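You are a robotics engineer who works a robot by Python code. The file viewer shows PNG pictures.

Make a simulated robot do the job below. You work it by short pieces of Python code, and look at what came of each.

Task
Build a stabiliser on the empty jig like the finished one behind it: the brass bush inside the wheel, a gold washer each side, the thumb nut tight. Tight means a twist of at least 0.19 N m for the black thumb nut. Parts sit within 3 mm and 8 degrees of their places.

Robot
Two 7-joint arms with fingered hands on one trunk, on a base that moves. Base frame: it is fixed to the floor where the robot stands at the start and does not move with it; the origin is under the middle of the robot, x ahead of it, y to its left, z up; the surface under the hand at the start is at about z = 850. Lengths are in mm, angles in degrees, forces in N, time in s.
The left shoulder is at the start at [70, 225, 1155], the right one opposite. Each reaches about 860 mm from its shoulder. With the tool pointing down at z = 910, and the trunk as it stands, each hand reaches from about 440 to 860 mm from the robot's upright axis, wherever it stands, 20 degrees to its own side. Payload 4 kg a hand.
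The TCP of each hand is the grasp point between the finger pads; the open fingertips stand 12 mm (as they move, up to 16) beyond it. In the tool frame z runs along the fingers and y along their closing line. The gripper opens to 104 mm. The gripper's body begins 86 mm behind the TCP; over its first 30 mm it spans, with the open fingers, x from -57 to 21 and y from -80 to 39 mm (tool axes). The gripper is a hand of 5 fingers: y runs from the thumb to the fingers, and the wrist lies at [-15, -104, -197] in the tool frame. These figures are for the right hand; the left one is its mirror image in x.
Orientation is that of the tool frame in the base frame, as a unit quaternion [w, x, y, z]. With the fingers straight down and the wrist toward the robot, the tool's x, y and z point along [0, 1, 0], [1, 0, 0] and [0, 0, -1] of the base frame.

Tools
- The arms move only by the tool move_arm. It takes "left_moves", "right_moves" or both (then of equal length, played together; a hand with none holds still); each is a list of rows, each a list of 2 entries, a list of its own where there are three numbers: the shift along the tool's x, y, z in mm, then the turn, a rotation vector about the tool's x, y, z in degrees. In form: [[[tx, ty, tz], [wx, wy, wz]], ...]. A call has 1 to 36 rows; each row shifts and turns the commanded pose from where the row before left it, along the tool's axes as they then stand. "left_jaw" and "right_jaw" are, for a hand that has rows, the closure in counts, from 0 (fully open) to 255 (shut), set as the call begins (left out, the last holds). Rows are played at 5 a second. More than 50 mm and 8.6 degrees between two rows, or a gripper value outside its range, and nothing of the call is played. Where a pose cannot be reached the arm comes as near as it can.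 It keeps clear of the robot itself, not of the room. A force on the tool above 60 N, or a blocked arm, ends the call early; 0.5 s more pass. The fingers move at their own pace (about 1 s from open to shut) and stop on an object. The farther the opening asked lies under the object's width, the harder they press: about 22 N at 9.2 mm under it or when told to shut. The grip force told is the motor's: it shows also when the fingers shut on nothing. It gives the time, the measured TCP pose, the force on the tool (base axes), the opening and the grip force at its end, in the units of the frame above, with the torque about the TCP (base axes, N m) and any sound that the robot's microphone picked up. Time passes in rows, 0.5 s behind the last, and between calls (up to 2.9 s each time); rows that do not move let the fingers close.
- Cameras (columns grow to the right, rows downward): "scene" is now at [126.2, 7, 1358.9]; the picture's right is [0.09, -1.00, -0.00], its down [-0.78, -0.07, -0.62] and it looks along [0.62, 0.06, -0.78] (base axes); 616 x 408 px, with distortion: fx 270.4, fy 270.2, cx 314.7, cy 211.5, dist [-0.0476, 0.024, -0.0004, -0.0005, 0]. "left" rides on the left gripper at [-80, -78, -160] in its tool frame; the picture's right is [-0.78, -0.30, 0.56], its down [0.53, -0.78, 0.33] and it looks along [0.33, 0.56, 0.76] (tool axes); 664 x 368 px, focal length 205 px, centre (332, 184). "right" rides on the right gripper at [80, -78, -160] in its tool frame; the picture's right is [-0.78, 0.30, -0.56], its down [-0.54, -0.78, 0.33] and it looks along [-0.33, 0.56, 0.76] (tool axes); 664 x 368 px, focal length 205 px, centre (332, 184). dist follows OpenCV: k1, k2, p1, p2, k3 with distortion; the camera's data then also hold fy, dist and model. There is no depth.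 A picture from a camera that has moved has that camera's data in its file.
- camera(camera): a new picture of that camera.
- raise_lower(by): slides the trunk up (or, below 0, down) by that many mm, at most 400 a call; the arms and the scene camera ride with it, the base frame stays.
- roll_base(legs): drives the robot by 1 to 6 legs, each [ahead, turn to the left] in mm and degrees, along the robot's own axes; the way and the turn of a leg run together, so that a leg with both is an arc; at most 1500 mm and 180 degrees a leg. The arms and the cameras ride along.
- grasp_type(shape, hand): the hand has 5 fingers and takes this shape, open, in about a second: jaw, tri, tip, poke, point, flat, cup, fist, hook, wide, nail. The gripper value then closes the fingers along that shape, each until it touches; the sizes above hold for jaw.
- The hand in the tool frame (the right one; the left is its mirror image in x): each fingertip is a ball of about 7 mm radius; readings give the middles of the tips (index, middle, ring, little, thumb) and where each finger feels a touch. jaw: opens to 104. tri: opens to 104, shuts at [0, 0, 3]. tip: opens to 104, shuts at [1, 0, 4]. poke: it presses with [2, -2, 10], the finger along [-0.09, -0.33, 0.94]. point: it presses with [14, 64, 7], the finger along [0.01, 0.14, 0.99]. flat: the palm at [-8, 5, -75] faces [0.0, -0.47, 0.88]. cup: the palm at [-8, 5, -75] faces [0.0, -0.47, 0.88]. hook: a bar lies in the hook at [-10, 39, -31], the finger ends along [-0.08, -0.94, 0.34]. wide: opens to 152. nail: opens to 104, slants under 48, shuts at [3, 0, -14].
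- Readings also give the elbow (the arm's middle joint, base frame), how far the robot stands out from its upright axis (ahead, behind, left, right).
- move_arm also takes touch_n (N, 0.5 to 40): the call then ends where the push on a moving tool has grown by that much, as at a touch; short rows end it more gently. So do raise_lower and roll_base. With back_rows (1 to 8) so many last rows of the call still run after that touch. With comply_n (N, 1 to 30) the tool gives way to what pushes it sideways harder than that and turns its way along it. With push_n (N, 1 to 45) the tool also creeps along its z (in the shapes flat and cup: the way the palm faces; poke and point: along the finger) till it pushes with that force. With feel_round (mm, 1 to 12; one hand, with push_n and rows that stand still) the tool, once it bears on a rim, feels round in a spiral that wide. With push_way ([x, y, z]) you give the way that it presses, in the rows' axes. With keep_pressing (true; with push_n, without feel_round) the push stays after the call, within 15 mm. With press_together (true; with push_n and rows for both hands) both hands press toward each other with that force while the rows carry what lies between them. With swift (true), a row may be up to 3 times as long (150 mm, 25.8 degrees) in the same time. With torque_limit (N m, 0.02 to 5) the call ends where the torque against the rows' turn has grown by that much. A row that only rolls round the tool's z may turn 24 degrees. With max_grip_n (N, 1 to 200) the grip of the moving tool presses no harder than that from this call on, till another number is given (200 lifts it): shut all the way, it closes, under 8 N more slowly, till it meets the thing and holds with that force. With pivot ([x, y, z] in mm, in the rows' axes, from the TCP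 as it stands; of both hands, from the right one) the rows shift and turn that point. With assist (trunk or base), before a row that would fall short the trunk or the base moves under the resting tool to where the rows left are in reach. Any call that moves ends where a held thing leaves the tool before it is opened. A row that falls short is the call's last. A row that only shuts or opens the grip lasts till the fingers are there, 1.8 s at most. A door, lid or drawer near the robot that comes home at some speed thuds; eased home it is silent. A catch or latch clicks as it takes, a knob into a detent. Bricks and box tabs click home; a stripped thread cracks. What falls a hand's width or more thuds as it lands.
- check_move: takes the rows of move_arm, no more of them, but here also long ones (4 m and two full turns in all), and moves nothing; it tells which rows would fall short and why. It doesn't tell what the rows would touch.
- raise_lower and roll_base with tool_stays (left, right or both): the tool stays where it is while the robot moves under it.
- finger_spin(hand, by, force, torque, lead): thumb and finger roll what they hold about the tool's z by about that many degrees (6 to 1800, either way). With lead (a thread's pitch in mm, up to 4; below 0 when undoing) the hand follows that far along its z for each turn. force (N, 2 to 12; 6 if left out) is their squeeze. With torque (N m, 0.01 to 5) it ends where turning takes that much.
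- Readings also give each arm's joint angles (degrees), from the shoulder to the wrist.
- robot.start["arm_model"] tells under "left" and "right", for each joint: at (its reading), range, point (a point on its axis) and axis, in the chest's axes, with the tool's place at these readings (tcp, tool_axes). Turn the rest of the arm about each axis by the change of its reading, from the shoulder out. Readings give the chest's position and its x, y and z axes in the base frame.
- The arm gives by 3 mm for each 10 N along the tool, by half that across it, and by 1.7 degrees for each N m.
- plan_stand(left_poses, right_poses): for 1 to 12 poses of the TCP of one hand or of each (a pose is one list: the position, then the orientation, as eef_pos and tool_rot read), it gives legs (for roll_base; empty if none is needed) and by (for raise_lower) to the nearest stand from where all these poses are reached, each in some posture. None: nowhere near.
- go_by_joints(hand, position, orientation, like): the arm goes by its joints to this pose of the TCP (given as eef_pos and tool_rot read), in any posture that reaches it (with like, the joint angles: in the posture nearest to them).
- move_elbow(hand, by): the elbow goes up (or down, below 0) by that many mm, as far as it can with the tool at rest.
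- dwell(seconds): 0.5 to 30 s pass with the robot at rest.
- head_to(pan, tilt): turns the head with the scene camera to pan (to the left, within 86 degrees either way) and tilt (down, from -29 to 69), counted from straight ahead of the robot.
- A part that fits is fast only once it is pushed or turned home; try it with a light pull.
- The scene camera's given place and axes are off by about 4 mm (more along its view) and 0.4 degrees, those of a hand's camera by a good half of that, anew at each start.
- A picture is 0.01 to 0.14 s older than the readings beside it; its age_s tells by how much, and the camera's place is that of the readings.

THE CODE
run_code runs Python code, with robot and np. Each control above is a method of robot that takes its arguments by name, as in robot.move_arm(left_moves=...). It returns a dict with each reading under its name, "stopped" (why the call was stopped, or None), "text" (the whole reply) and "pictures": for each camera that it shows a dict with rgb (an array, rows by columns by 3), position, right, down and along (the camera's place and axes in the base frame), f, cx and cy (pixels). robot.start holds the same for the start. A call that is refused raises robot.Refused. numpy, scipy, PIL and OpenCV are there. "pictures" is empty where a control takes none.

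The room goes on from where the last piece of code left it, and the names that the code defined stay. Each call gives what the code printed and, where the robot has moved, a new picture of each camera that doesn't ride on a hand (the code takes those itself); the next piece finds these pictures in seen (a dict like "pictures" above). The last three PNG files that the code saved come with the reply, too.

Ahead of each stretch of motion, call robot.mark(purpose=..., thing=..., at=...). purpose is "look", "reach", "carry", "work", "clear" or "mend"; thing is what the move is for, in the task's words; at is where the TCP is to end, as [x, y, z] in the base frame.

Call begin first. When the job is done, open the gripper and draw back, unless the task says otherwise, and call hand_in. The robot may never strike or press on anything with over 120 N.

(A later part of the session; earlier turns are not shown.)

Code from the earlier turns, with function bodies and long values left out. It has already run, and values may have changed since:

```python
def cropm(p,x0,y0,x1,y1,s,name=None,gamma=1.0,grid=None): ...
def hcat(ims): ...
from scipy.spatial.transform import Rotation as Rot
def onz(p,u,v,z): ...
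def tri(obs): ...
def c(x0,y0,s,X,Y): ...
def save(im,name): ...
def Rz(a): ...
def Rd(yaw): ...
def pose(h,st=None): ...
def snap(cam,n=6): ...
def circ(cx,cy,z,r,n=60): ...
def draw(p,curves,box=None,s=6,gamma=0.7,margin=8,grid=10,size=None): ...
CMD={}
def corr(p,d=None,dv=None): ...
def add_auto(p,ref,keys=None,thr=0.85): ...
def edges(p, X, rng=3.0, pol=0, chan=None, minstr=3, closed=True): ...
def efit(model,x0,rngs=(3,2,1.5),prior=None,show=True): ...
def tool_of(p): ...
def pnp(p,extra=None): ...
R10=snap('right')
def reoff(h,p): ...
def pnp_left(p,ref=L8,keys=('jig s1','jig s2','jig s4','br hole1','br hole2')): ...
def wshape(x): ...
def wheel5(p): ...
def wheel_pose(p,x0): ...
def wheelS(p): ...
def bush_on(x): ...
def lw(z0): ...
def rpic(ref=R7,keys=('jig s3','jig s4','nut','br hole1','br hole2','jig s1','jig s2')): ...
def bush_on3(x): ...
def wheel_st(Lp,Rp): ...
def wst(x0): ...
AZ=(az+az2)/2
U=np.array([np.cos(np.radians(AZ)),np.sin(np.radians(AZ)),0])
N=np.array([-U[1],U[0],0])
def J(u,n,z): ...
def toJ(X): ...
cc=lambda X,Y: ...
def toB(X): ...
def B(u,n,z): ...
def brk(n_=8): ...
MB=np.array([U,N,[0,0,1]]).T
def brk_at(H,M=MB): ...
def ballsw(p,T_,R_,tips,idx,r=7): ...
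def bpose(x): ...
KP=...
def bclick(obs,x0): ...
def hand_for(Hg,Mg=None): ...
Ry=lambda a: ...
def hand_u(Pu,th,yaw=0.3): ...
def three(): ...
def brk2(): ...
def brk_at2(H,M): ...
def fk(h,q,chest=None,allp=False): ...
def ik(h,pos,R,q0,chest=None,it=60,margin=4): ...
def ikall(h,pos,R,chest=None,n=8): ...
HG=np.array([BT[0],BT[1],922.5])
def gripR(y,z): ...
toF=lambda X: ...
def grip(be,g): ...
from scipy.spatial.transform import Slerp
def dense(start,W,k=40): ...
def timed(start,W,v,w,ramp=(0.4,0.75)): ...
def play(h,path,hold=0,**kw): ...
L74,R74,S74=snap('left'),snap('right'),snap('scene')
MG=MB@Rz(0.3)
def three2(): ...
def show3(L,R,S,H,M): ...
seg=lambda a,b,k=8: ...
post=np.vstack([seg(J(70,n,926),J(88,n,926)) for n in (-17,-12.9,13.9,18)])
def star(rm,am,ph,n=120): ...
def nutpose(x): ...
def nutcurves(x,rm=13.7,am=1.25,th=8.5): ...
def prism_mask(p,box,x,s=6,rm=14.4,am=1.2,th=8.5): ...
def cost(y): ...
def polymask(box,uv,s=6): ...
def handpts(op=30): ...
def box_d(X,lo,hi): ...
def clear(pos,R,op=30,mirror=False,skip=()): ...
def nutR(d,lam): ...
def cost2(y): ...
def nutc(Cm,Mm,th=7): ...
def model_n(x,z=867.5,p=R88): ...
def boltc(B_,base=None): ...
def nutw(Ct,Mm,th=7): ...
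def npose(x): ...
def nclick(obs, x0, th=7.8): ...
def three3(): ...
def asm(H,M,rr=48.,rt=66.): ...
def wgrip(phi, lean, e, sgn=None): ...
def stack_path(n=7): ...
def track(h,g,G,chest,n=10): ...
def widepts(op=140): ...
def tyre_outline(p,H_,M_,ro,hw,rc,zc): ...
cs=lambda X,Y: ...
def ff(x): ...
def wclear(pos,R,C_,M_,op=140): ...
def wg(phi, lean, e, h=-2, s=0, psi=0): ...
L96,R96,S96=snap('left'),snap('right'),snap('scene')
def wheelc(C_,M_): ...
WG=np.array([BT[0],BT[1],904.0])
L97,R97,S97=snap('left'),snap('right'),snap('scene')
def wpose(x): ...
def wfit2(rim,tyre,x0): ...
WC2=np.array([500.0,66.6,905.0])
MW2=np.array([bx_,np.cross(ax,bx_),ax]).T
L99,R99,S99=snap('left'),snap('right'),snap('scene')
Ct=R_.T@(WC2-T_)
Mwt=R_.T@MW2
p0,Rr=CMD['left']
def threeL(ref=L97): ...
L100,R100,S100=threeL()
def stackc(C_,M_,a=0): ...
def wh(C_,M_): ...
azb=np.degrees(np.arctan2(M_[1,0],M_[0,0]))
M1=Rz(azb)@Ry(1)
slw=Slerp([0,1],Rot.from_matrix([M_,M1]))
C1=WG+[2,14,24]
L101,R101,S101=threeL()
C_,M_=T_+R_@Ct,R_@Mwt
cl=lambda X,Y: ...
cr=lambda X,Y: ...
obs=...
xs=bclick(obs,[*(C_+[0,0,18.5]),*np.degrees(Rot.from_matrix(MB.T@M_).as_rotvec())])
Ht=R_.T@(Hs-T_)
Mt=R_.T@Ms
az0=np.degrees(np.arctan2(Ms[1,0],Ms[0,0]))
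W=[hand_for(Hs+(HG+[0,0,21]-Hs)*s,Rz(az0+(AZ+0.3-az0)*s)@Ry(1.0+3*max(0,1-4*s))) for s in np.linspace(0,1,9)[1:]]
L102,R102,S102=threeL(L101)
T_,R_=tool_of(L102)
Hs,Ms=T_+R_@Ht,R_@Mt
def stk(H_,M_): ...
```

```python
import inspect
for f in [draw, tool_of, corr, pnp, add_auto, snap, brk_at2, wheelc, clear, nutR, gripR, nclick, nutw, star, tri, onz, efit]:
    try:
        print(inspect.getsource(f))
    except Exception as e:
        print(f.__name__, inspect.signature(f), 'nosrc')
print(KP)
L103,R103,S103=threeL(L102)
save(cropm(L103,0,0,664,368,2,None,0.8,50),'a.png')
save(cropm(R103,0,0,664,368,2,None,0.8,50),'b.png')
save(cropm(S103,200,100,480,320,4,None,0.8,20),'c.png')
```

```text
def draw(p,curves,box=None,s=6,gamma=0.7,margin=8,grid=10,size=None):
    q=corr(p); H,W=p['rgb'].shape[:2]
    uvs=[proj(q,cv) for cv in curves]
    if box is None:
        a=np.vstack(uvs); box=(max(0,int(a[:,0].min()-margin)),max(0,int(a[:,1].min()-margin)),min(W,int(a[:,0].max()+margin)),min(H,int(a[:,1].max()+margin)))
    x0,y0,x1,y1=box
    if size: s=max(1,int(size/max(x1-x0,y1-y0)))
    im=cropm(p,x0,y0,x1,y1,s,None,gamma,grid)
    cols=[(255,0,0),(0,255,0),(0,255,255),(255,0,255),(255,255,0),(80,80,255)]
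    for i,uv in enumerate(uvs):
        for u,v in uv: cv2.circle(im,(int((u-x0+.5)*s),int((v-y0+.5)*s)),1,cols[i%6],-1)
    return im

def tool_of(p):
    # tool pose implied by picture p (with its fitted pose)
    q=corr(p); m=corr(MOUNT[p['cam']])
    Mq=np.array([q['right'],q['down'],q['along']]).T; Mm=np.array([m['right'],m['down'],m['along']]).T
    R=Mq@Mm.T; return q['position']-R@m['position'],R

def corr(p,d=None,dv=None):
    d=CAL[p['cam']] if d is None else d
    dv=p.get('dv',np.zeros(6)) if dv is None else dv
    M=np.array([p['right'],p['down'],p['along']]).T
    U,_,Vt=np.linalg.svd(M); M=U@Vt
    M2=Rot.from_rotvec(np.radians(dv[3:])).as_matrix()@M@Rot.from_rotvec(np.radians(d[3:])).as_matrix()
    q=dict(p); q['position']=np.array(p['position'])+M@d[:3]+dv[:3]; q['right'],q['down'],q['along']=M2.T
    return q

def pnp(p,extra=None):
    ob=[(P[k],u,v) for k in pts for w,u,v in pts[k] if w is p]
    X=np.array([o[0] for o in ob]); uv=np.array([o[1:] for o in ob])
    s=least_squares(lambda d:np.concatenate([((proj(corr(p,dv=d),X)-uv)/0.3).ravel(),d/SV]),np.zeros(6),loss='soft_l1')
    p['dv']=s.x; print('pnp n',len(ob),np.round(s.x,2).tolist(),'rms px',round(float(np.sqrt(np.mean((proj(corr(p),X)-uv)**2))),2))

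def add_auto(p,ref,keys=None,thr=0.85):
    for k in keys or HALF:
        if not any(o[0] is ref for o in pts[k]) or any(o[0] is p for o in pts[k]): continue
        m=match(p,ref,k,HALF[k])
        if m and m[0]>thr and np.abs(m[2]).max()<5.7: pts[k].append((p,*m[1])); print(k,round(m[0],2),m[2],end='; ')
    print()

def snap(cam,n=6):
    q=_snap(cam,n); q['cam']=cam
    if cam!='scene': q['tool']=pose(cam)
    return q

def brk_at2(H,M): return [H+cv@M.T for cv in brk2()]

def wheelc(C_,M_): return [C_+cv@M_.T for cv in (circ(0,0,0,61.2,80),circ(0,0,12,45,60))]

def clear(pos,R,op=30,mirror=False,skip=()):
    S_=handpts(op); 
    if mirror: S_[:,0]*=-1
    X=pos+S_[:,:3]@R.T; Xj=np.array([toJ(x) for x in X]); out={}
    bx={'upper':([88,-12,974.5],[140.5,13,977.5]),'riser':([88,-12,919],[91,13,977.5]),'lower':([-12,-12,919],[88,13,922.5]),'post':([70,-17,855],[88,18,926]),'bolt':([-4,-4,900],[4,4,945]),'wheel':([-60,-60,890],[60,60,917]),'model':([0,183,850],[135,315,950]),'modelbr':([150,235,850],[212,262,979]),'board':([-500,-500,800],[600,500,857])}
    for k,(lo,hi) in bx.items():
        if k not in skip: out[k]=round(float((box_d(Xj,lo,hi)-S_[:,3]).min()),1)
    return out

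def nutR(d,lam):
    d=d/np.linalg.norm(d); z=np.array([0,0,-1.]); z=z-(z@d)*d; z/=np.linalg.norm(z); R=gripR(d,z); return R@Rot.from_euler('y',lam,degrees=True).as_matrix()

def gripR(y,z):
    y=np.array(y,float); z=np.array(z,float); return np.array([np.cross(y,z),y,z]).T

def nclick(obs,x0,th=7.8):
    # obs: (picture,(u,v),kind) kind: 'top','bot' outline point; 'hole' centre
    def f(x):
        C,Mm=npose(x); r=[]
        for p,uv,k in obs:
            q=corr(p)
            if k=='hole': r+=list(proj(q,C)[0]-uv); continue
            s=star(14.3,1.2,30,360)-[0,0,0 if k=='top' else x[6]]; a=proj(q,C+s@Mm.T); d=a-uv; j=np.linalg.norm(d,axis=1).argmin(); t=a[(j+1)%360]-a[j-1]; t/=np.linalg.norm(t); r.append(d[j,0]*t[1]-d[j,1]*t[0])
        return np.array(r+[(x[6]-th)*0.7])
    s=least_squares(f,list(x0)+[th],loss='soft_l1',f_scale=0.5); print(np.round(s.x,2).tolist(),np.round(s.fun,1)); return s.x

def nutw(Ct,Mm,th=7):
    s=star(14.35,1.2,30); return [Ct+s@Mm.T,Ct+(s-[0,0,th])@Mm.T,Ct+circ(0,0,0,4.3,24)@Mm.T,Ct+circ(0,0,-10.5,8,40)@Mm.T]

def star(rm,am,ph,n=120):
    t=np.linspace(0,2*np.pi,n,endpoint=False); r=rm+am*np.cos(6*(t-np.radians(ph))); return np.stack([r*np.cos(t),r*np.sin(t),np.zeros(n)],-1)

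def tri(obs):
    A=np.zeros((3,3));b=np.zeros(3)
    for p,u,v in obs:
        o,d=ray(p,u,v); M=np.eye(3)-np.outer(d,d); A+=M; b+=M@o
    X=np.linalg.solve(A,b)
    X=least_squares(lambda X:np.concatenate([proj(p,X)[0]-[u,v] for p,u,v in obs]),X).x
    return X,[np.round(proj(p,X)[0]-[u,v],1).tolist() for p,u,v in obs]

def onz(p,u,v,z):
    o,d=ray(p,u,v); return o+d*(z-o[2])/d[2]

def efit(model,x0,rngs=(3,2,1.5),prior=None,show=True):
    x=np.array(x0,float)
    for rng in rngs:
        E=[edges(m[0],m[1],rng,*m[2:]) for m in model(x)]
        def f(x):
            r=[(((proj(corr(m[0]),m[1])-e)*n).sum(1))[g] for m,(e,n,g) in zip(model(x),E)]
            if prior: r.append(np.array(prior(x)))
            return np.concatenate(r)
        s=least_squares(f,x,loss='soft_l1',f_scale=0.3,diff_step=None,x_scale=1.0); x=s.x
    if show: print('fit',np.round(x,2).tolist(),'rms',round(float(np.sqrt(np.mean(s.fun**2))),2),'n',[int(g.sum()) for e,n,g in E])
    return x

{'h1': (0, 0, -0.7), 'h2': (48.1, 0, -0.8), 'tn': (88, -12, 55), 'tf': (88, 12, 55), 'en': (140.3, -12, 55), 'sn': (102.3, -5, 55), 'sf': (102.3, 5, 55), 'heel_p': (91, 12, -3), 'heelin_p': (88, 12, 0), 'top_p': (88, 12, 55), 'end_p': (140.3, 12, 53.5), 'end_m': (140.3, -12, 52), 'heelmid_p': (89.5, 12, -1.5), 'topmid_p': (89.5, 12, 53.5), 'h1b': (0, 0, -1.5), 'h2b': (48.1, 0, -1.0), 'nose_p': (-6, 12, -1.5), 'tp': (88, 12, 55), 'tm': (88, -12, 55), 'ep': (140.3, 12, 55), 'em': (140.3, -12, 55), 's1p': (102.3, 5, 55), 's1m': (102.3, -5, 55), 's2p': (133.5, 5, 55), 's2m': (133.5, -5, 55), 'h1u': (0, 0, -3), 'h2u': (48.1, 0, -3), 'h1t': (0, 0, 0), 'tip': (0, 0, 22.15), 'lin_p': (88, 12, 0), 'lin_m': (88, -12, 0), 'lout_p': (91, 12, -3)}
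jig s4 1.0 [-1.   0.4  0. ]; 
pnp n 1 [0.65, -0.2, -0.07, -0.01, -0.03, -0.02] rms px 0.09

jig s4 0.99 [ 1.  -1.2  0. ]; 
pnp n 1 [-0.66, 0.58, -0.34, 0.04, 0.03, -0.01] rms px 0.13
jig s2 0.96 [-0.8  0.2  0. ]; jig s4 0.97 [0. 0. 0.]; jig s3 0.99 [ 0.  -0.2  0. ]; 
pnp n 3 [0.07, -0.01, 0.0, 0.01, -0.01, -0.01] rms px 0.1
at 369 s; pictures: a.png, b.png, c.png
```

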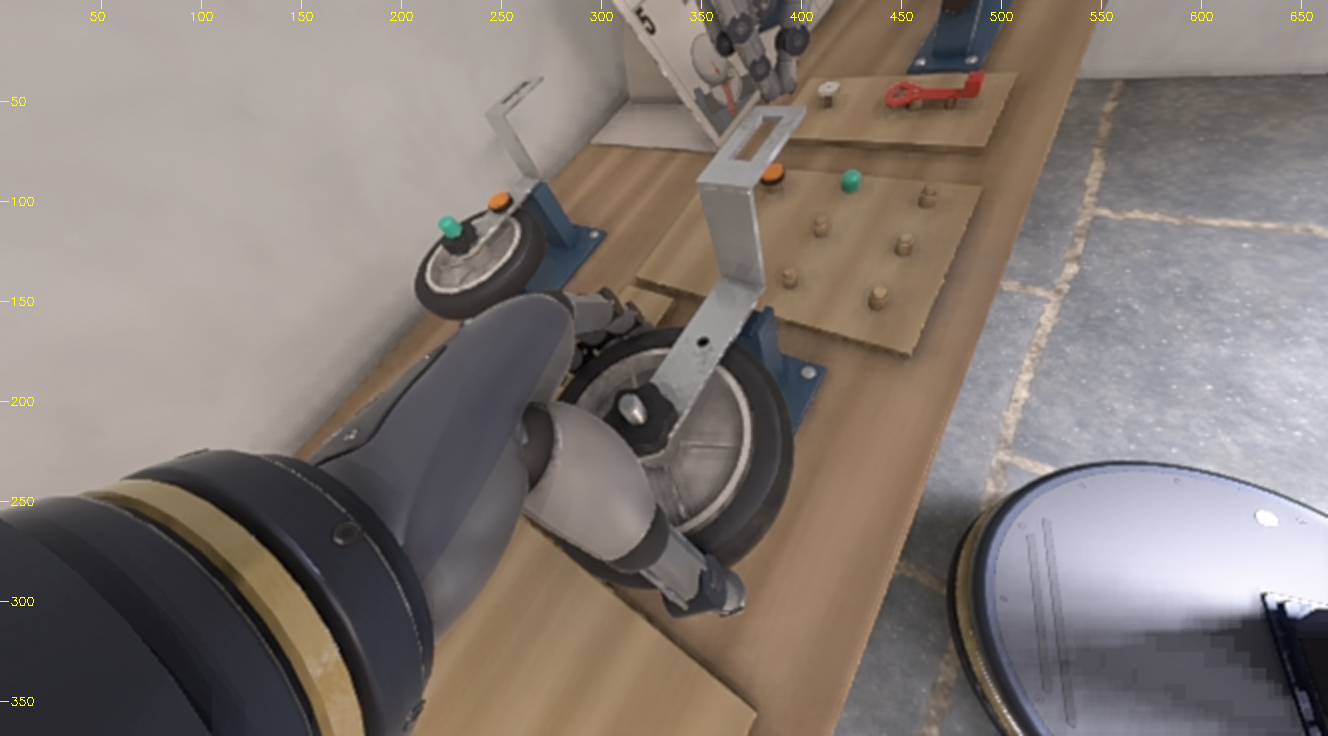

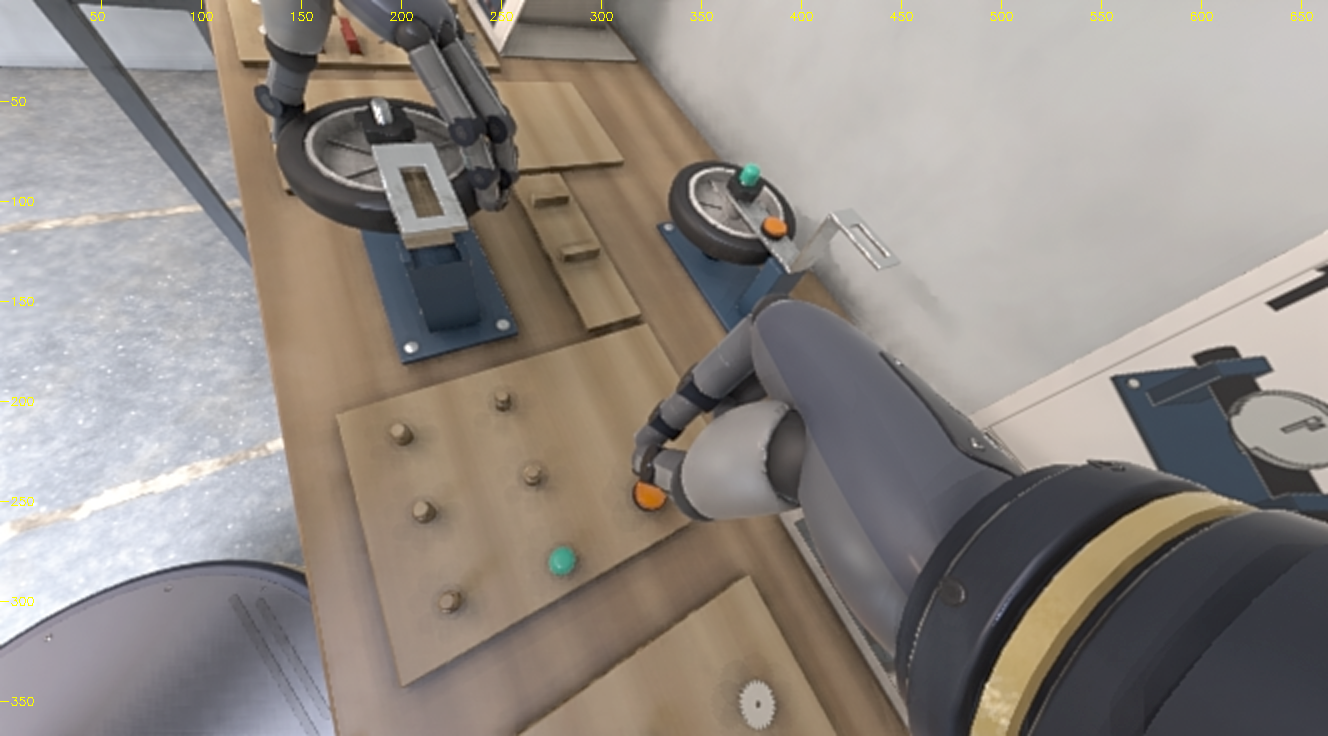

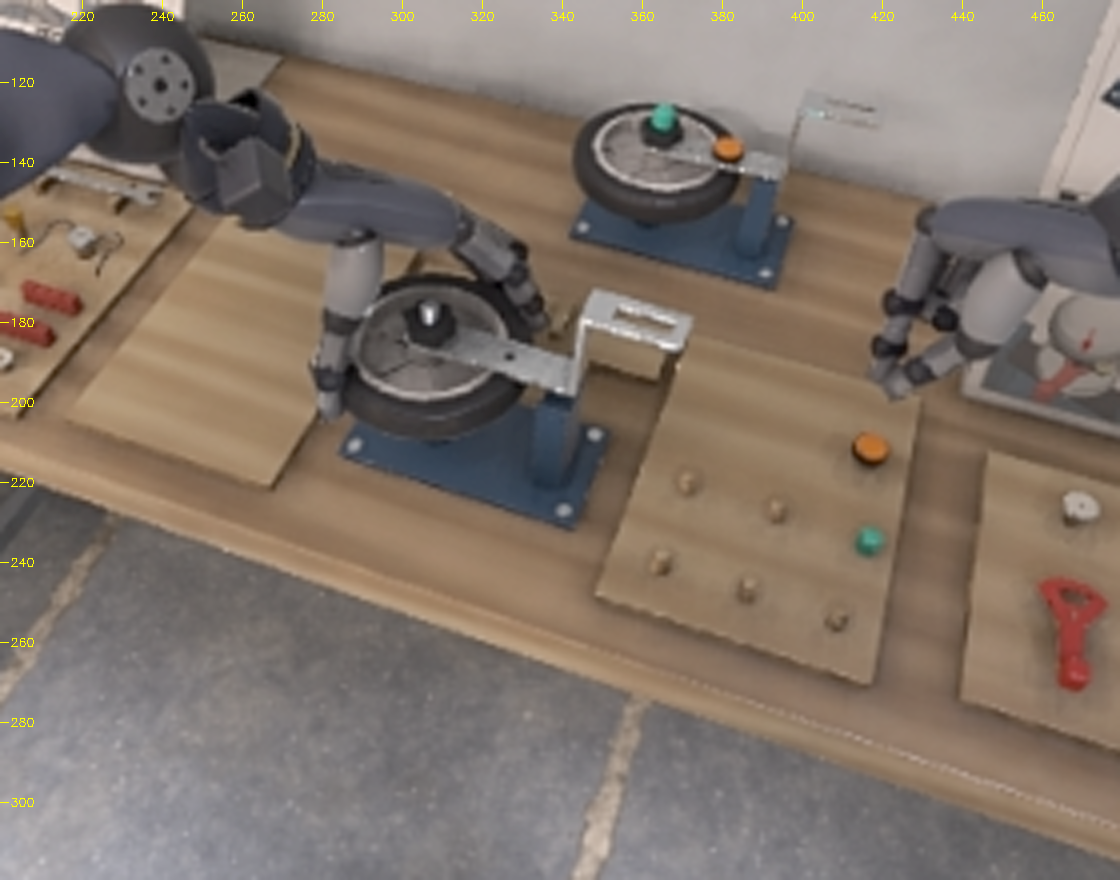

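```python
T_,R_=tool_of(L103); print(T_,pose('left')[0])
Hs=T_+R_@Ht; Ms=R_@Mt
print(toJ(Hs),np.degrees(Rot.from_matrix(MB.T@Ms).as_rotvec()))
save(draw(L103,stk(Hs,Ms),box=(290,45,420,240),s=6),'a.png')
save(draw(R103,stk(Hs,Ms),box=(165,35,270,185),s=8),'b.png')
save(draw(S103,stk(Hs,Ms),box=(290,160,385,235),s=12),'c.png')
```

```text
[485.64  65.77 923.34] [487.3  65.2 923.2]
[ -0.54  -1.97 944.17] [-0.02  1.02  0.09]
at 369 s; pictures: a.png, b.png, c.png
```

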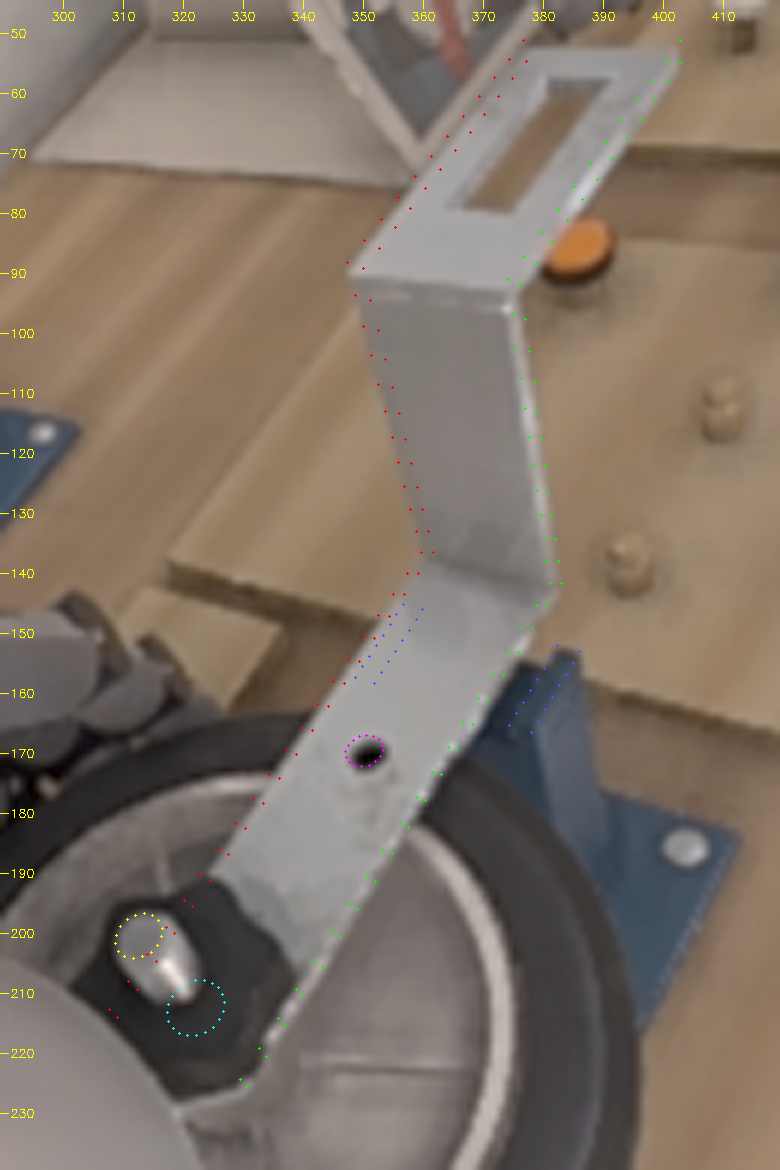

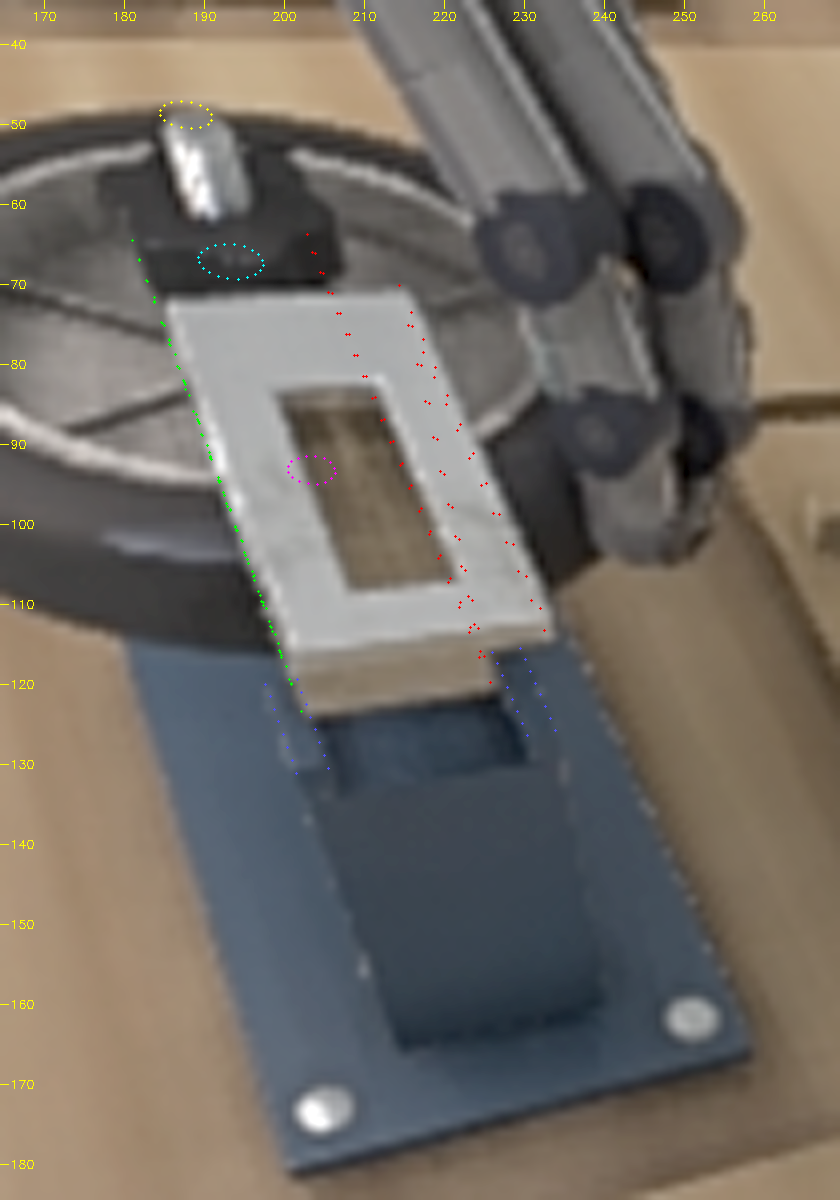

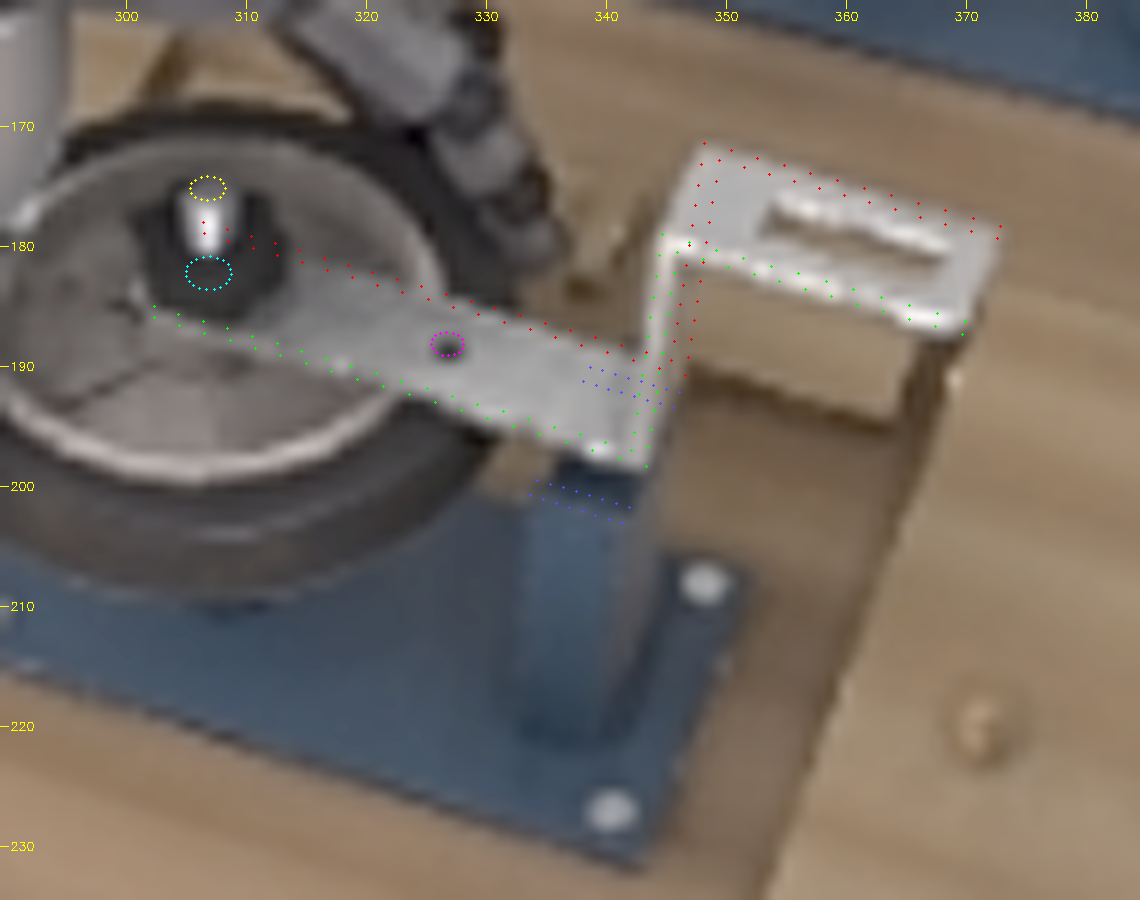

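```python
obs=[(L103,'tip',(312.9,200.3)),(L103,'h2',(350.6,170.1)),(L103,'tp',(347.6,89.3)),(L103,'ep',(376.5,52.0)),(L103,'em',(402.6,52.5)),
     (R103,'tip',(188.5,49.6)),(R103,'tm',(185.5,72.3)),(R103,'tp',(215.7,70.8)),(R103,'em',(201.5,116.0)),(R103,'ep',(233.5,113.5)),
     (S103,'tip',(306.9,175.5)),(S103,'h2',(326.7,188.4))]
x=bclick(obs,list(Hs)+[0,1,0])
H2,M2=bpose(x); print(toJ(H2), toJ(H2+M2@[0,0,-39]), toJ(H2+M2@[79,0,-3]))
print(post.shape, np.round([toJ(p) for p in post[::6]],1))
```

```text
click fit [491.08, 68.87, 943.64, -0.6, 1.27, 0.14] [-0.1 -0.1 -0.   0.2 -0.4 -0.3 -0.1  0.4 -0.3 -0.3 -0.1 -0.1 -0.2  0.5  0.1  0.7 -0.5  0.3  0.  -1.4  0.1 -0.2  0.2  0.2]
[ -0.27  -1.82 943.64] [ -1.14  -2.22 904.65] [ 78.64  -1.67 938.89]
(32, 3) [[ 70.  -17.  926. ]
 [ 85.4 -17.  926. ]
 [ 80.3 -12.9 926. ]
 [ 75.1  13.9 926. ]
 [ 70.   18.  926. ]
 [ 85.4  18.  926. ]]
at 369 s; pictures: none, as the robot has not moved
```

```python
reoff('left',L103)
T_,R_=tool_of(L103); Ht=R_.T@(H2-T_); Mt=R_.T@M2
# command rotation has small offset against the measured: keep the relative turn
Rc=CMD['left'][1]; dR=Rc@R_.T
def hf(H,M=None):
    p,R=hand_for(H,M); return p,dR@R
p1=hf(HG+[0,0,9]+0.1*N)
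print(p1[0]-CMD['left'][0], np.degrees(Rot.from_matrix(p1[1]@Rc.T).as_rotvec()))
robot.mark(purpose='mend',thing='stabiliser stack back onto the jig',at=list(map(float,hf(HG)[0])))
r=play('left',timed(CMD['left'],[p1],4,2),touch_n=6)
L104,R104,S104=threeL(L102)
T_,R_=tool_of(L104); Hs=T_+R_@Ht; Ms=R_@Mt
print(toJ(Hs),np.degrees(Rot.from_matrix(MB.T@Ms).as_rotvec()))
save(draw(L104,stk(Hs,Ms),box=(290,45,420,240),s=6),'a.png')
save(draw(R104,stk(Hs,Ms),box=(165,35,270,185),s=8),'b.png')
save(draw(S104,stk(Hs,Ms),box=(290,160,385,235),s=12),'c.png')
```

```text
tool [485.64  65.77 923.34] reading [487.3  65.2 923.2] rot err [ 0.02  0.02 -0.21]
[  1.86  -1.3  -12.08] [-1.38 -0.23  0.16]
stopped: None
t: 370.7 | left joints allow a turn about the tool's z of: [90.0, -190.0]
left pos [488.2  64.1 911.1] rot [-18.88   5.17 -55.29] F [0.3, -0.3, -4.0] T [0.06, -0.02, 0.04] w 116.2 gf 22.0 wide
   tips [[-5.5, 66.3, -2.6], [10.8, 63.6, 2.2], [26.4, 62.0, -1.0], [42.2, 59.4, -21.2], [-1.7, -65.4, -2.0]] q [79.9, 39.1, -91.9, 86.6, 111.0, -44.2, -15.4]
    left_touch: [[-5.9, 60.3, -10.5], [11.8, 60.0, 2.4], [26.8, 57.8, -1.1], -, [-1.4, -59.3, -16.6]]
   meas-cmd [ 0.71 -0.37 -0.16]
jig s4 1.0 [-1.   0.2  0. ]; 
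pnp n 1 [0.64, -0.12, -0.02, -0.01, -0.03, -0.02] rms px 0.08

jig s4 0.99 [ 1.2 -1.2  0. ]; 
pnp n 1 [-0.84, 0.57, -0.37, 0.04, 0.03, -0.02] rms px 0.13
jig s2 0.97 [-0.6  0.   0. ]; jig s4 0.98 [-0.4 -0.2  0. ]; jig s3 0.98 [ 0.  -0.4  0. ]; 
pnp n 3 [0.1, 0.06, 0.01, 0.01, -0.01, 0.0] rms px 0.08
[  0.53   0.55 931.5 ] [0.2  0.08 0.21]
at 371 s; pictures: scene, a.png, b.png, c.png
```

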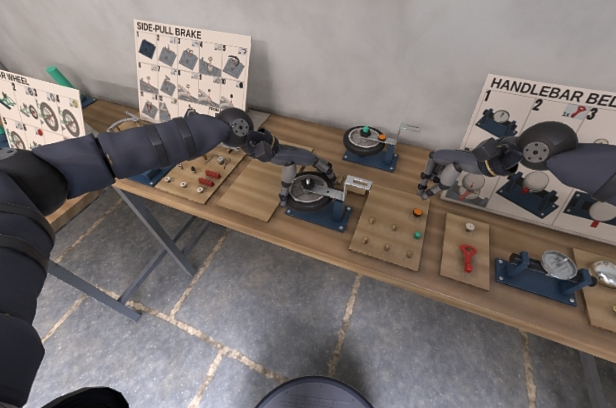

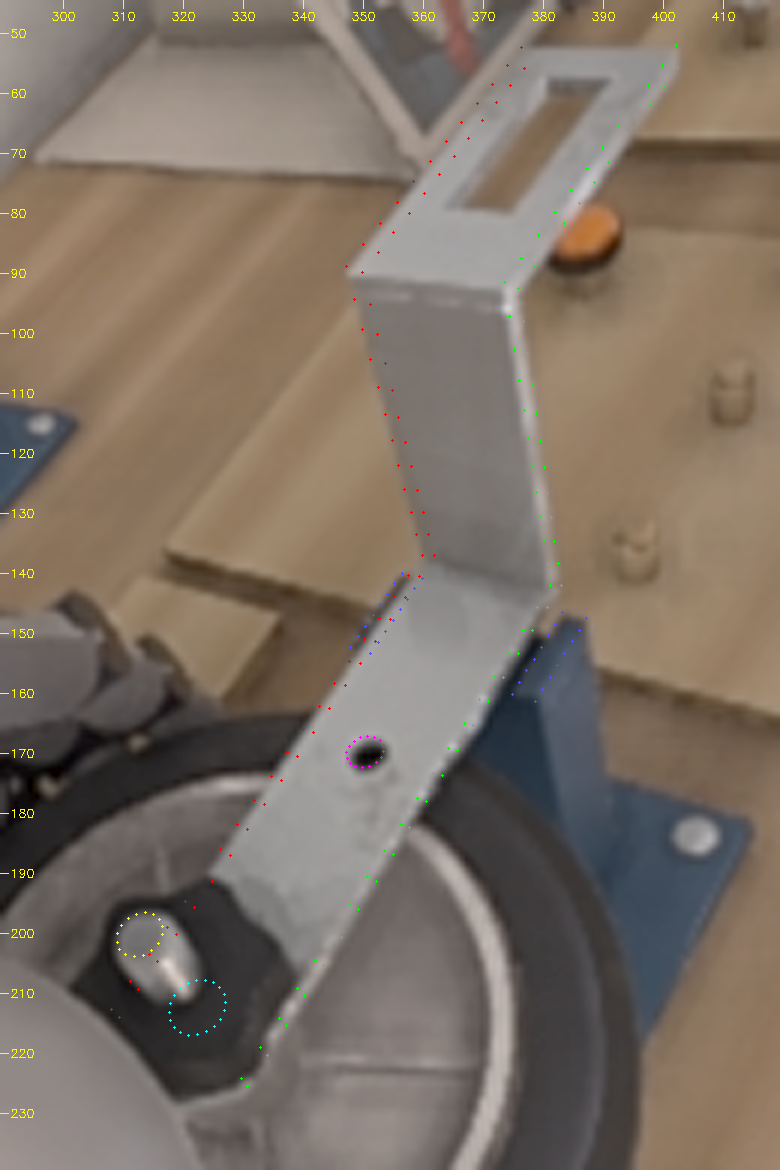

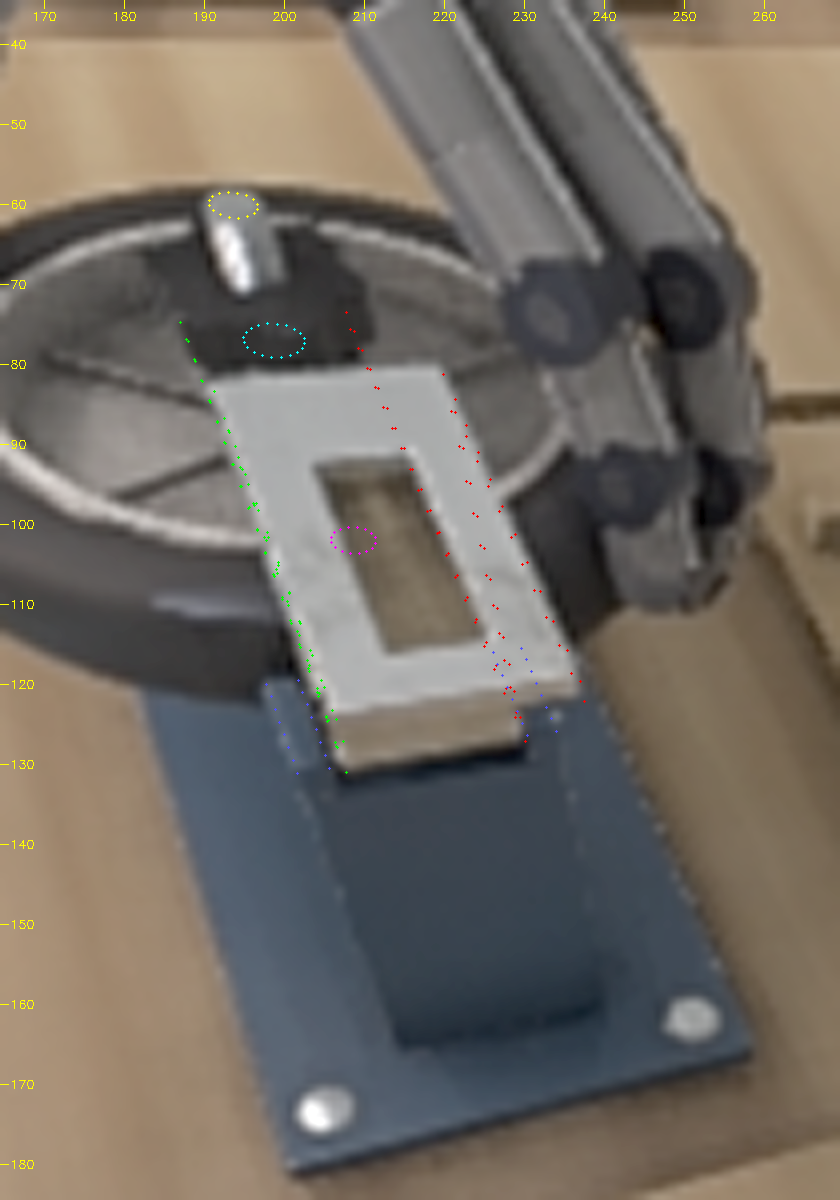

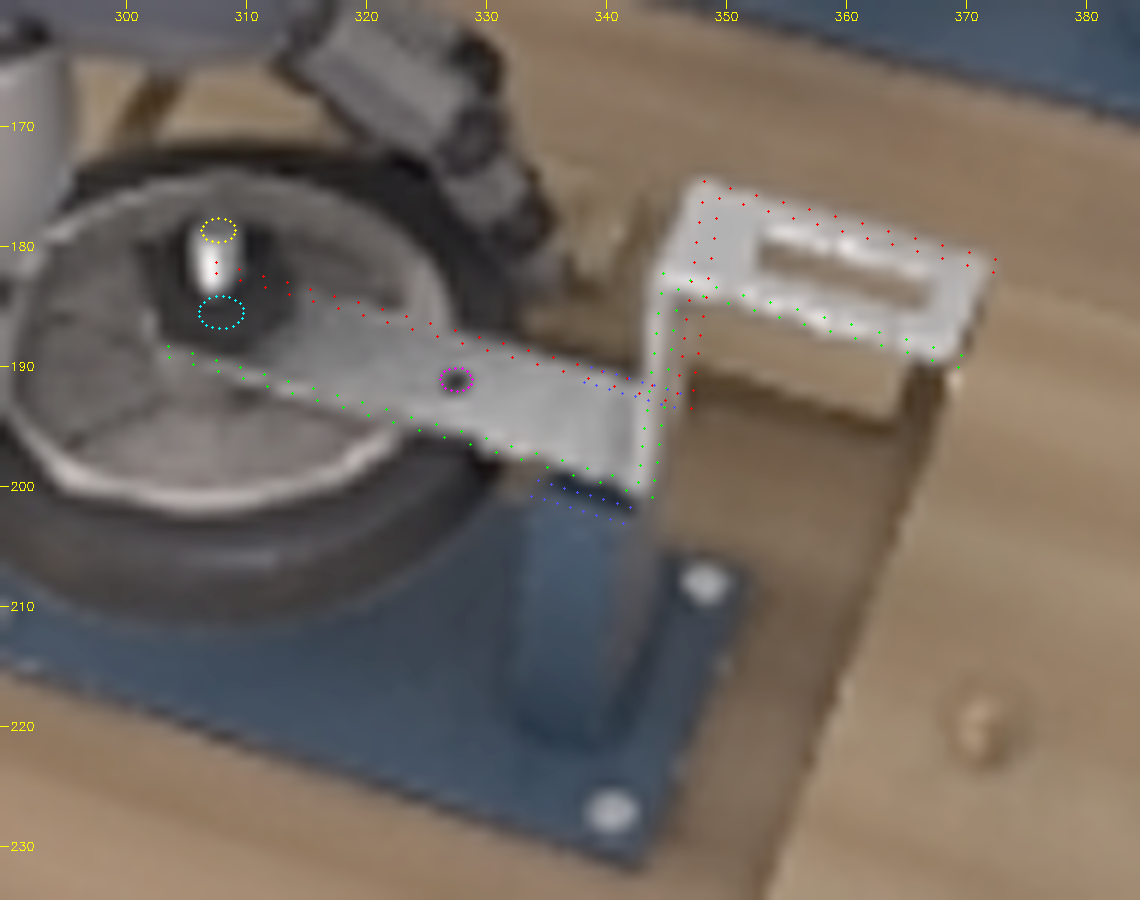

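```python
p0,R0=CMD['left']
path=[(p0+np.array([0,0,-dz])+min(1,dz/2)*(-0.25*U-0.3*N),R0) for dz in (1,2.2,3.4,4.6,5.8,7,8,9,9.8,10.6,11.4,12)]
r=play('left',path,touch_n=6)
L105,R105,S105=threeL(L102)
T_,R_=tool_of(L105); Hs=T_+R_@Ht; Ms=R_@Mt
print(toJ(Hs),np.degrees(Rot.from_matrix(MB.T@Ms).as_rotvec()))
save(draw(L105,stk(HG,MG),box=(290,45,420,240),s=6),'a.png')
save(draw(R105,stk(HG,MG),box=(165,35,270,185),s=8),'b.png')
save(draw(S105,stk(HG,MG),box=(290,160,385,235),s=12),'c.png')
```

```text
stopped: stopped in row 12 (left hand): the force on the tool changed by as much as was asked; the commanded pose now lies on the row's line, as far along as the tool got
t: 373.8 | left joints allow a turn about the tool's z of: [90.0, -190.0] | stopped in row 12 (left hand): the force on the tool changed by as much as was asked; the commanded pose now lies on the row's line, as far along as the tool got
left pos [487.8  64.5 903.5] rot [-18.89   5.17 -55.4 ] F [0.9, -0.1, -1.2] T [0.07, -0.04, 0.01] w 116.2 gf 22.5 wide
   tips [[-5.5, 66.3, -2.6], [10.8, 63.6, 2.2], [28.4, 62.2, 0.0], [42.2, 59.4, -21.2], [-1.7, -65.4, -2.0]] q [78.8, 39.0, -91.7, 86.1, 110.7, -43.8, -16.2]
    left_touch: [[-6.4, 59.9, -11.8], [10.8, 60.1, 1.9], [26.8, 57.4, -0.4], -, [-1.5, -59.7, -16.6]]
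   meas-cmd [0. 0. 0.]
jig s4 1.0 [-1.   0.4  0. ]; 
pnp n 1 [0.65, -0.2, -0.07, -0.01, -0.03, -0.02] rms px 0.09

jig s4 0.98 [0.  0.2 0. ]; 
pnp n 1 [-0.01, -0.09, 0.06, -0.01, 0.0, -0.0] rms px 0.02
jig s2 0.96 [-0.8  0.2  0. ]; jig s4 0.98 [-0.4  0.   0. ]; jig s3 0.99 [ 0.2 -0.2  0. ]; 
pnp n 3 [0.11, -0.01, 0.01, 0.0, -0.01, -0.01] rms px 0.1
[ -0.41  -0.17 922.98] [0.14 0.15 0.17]
at 374 s; pictures: scene, a.png, b.png, c.png
```

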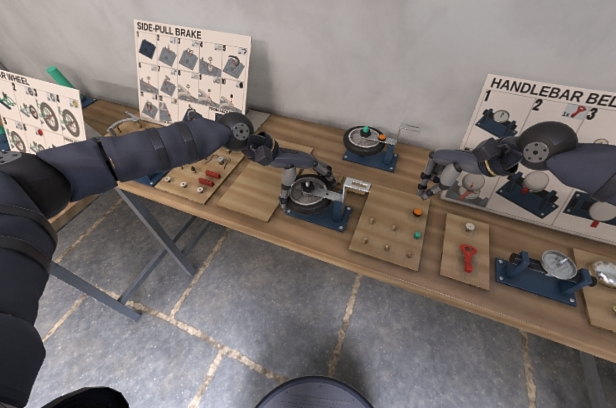

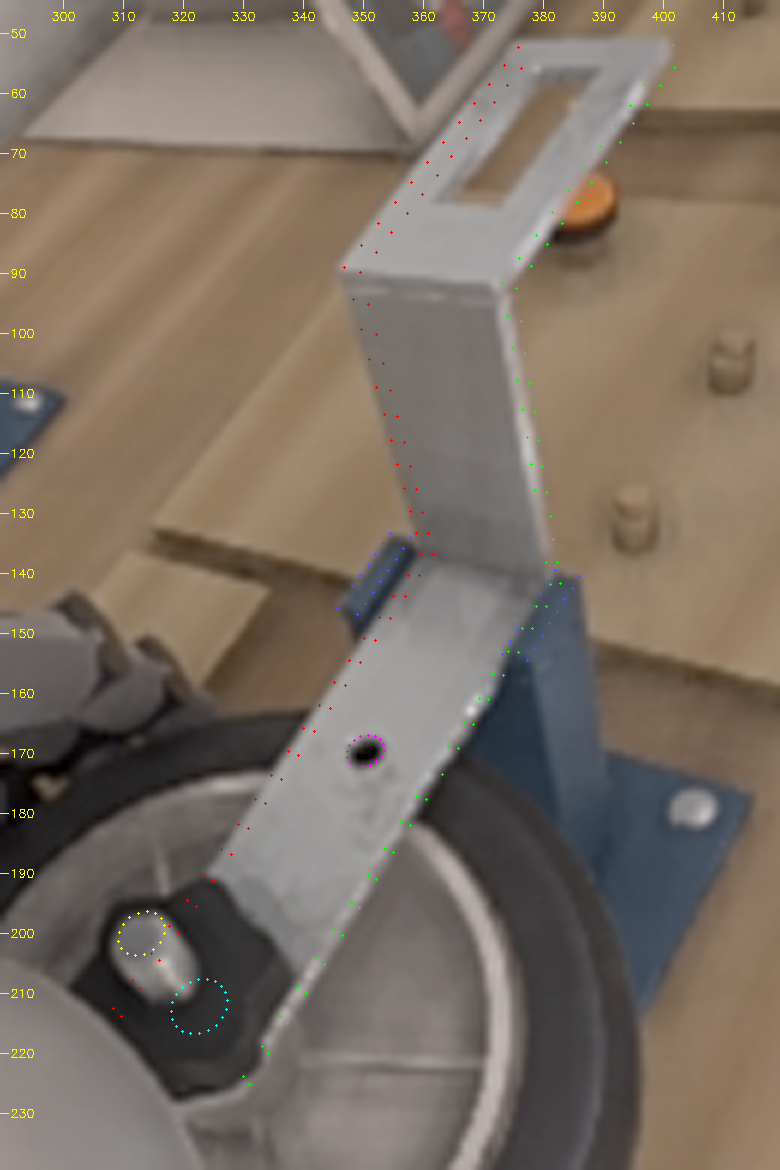

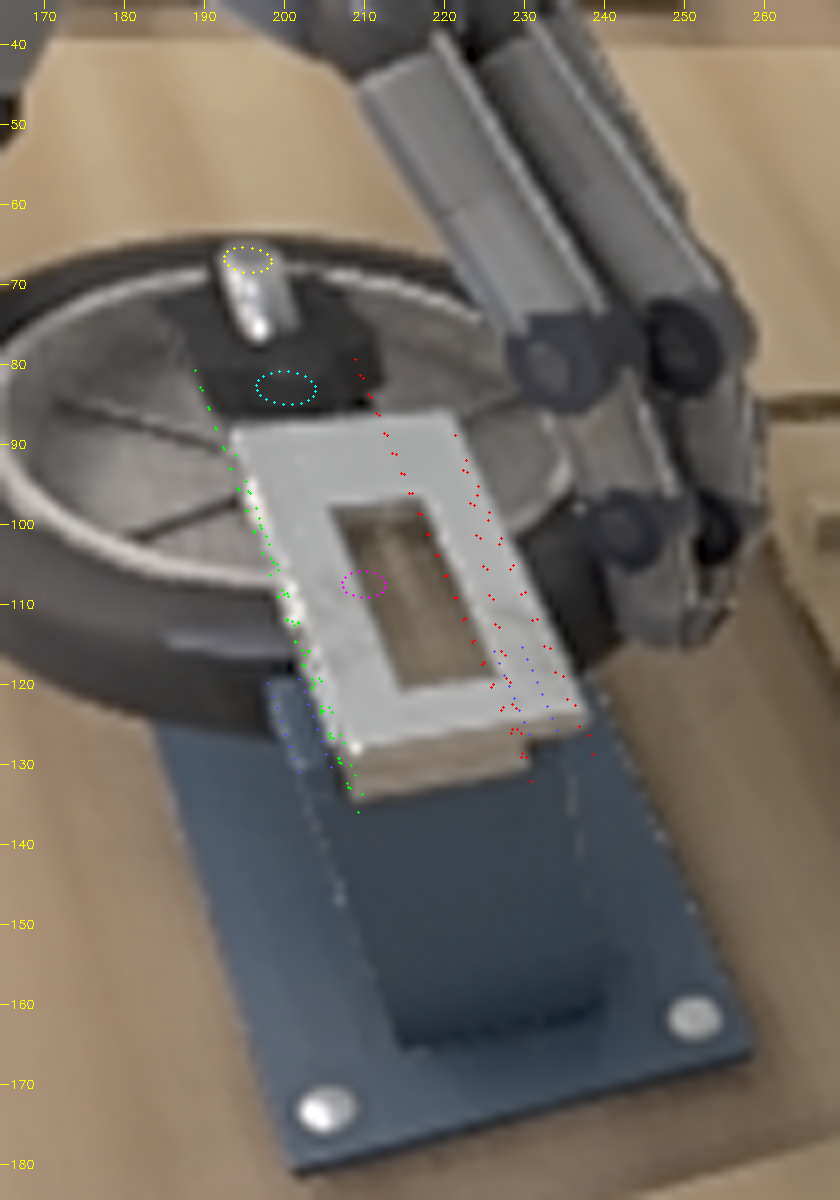

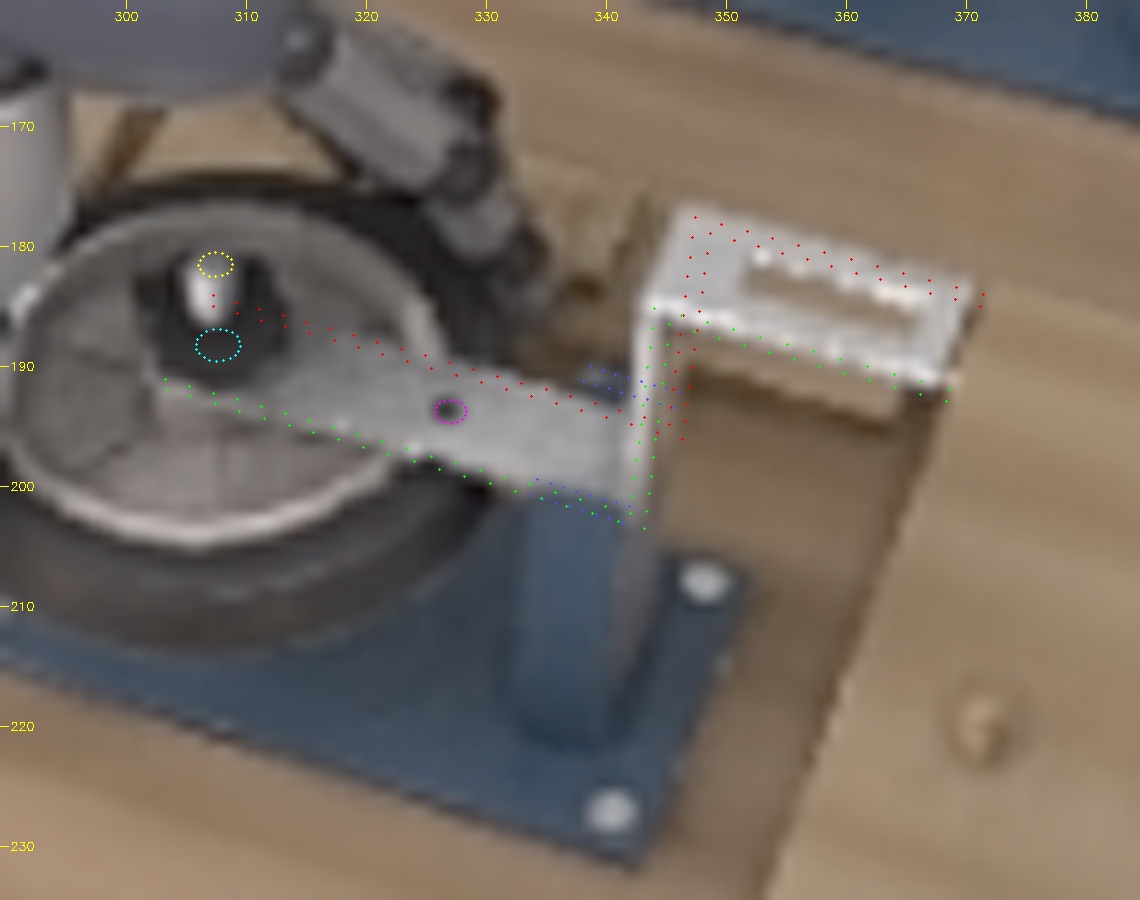

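```python
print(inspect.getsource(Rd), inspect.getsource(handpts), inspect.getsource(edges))
a=cropm(L105,295,182,345,235,14,None,0.45,5); b=cropm(R105,178,58,220,92,16,None,0.45,5)
save(hcat([a,b]),'a.png')
ims=[]
for ph in (0,):
    for z in (10.5,):
        s=star(14.35,1.2,ph)
        cur=[HG+(s+[0,0,z])@MB.T,HG+(s+[0,0,3])@MB.T]
        ims=[draw(L105,cur,box=(295,182,345,235),s=14,gamma=0.45),draw(R105,cur,box=(178,58,220,92),s=16,gamma=0.45)]
save(hcat(ims),'b.png')
```

```text
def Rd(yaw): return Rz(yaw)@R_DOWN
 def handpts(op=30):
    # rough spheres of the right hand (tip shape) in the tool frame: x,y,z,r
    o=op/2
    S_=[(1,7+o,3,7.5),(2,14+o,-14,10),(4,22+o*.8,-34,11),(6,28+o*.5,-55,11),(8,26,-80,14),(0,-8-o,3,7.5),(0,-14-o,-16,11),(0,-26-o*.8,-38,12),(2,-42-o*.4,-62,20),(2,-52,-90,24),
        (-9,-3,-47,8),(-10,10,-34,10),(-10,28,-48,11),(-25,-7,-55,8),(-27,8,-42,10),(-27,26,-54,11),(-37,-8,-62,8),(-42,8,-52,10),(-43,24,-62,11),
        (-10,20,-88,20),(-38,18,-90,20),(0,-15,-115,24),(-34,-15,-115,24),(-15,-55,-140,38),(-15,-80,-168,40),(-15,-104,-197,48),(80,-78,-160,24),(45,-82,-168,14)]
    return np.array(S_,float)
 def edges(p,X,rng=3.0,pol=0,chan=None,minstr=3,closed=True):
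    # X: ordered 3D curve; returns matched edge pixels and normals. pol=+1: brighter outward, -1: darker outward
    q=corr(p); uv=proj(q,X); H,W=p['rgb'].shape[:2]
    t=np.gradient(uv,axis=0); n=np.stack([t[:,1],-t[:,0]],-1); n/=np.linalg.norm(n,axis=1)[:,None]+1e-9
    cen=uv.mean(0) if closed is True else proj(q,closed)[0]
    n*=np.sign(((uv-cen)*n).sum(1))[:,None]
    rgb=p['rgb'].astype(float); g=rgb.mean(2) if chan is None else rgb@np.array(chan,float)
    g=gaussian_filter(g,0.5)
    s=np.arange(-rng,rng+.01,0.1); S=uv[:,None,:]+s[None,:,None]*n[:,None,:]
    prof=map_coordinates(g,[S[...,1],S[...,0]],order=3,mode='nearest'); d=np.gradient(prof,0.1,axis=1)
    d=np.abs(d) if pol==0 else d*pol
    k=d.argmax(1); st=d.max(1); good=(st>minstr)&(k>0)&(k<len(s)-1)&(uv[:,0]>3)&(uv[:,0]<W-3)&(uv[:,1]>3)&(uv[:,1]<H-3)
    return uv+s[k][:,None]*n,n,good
at 374 s; pictures: a.png, b.png
```

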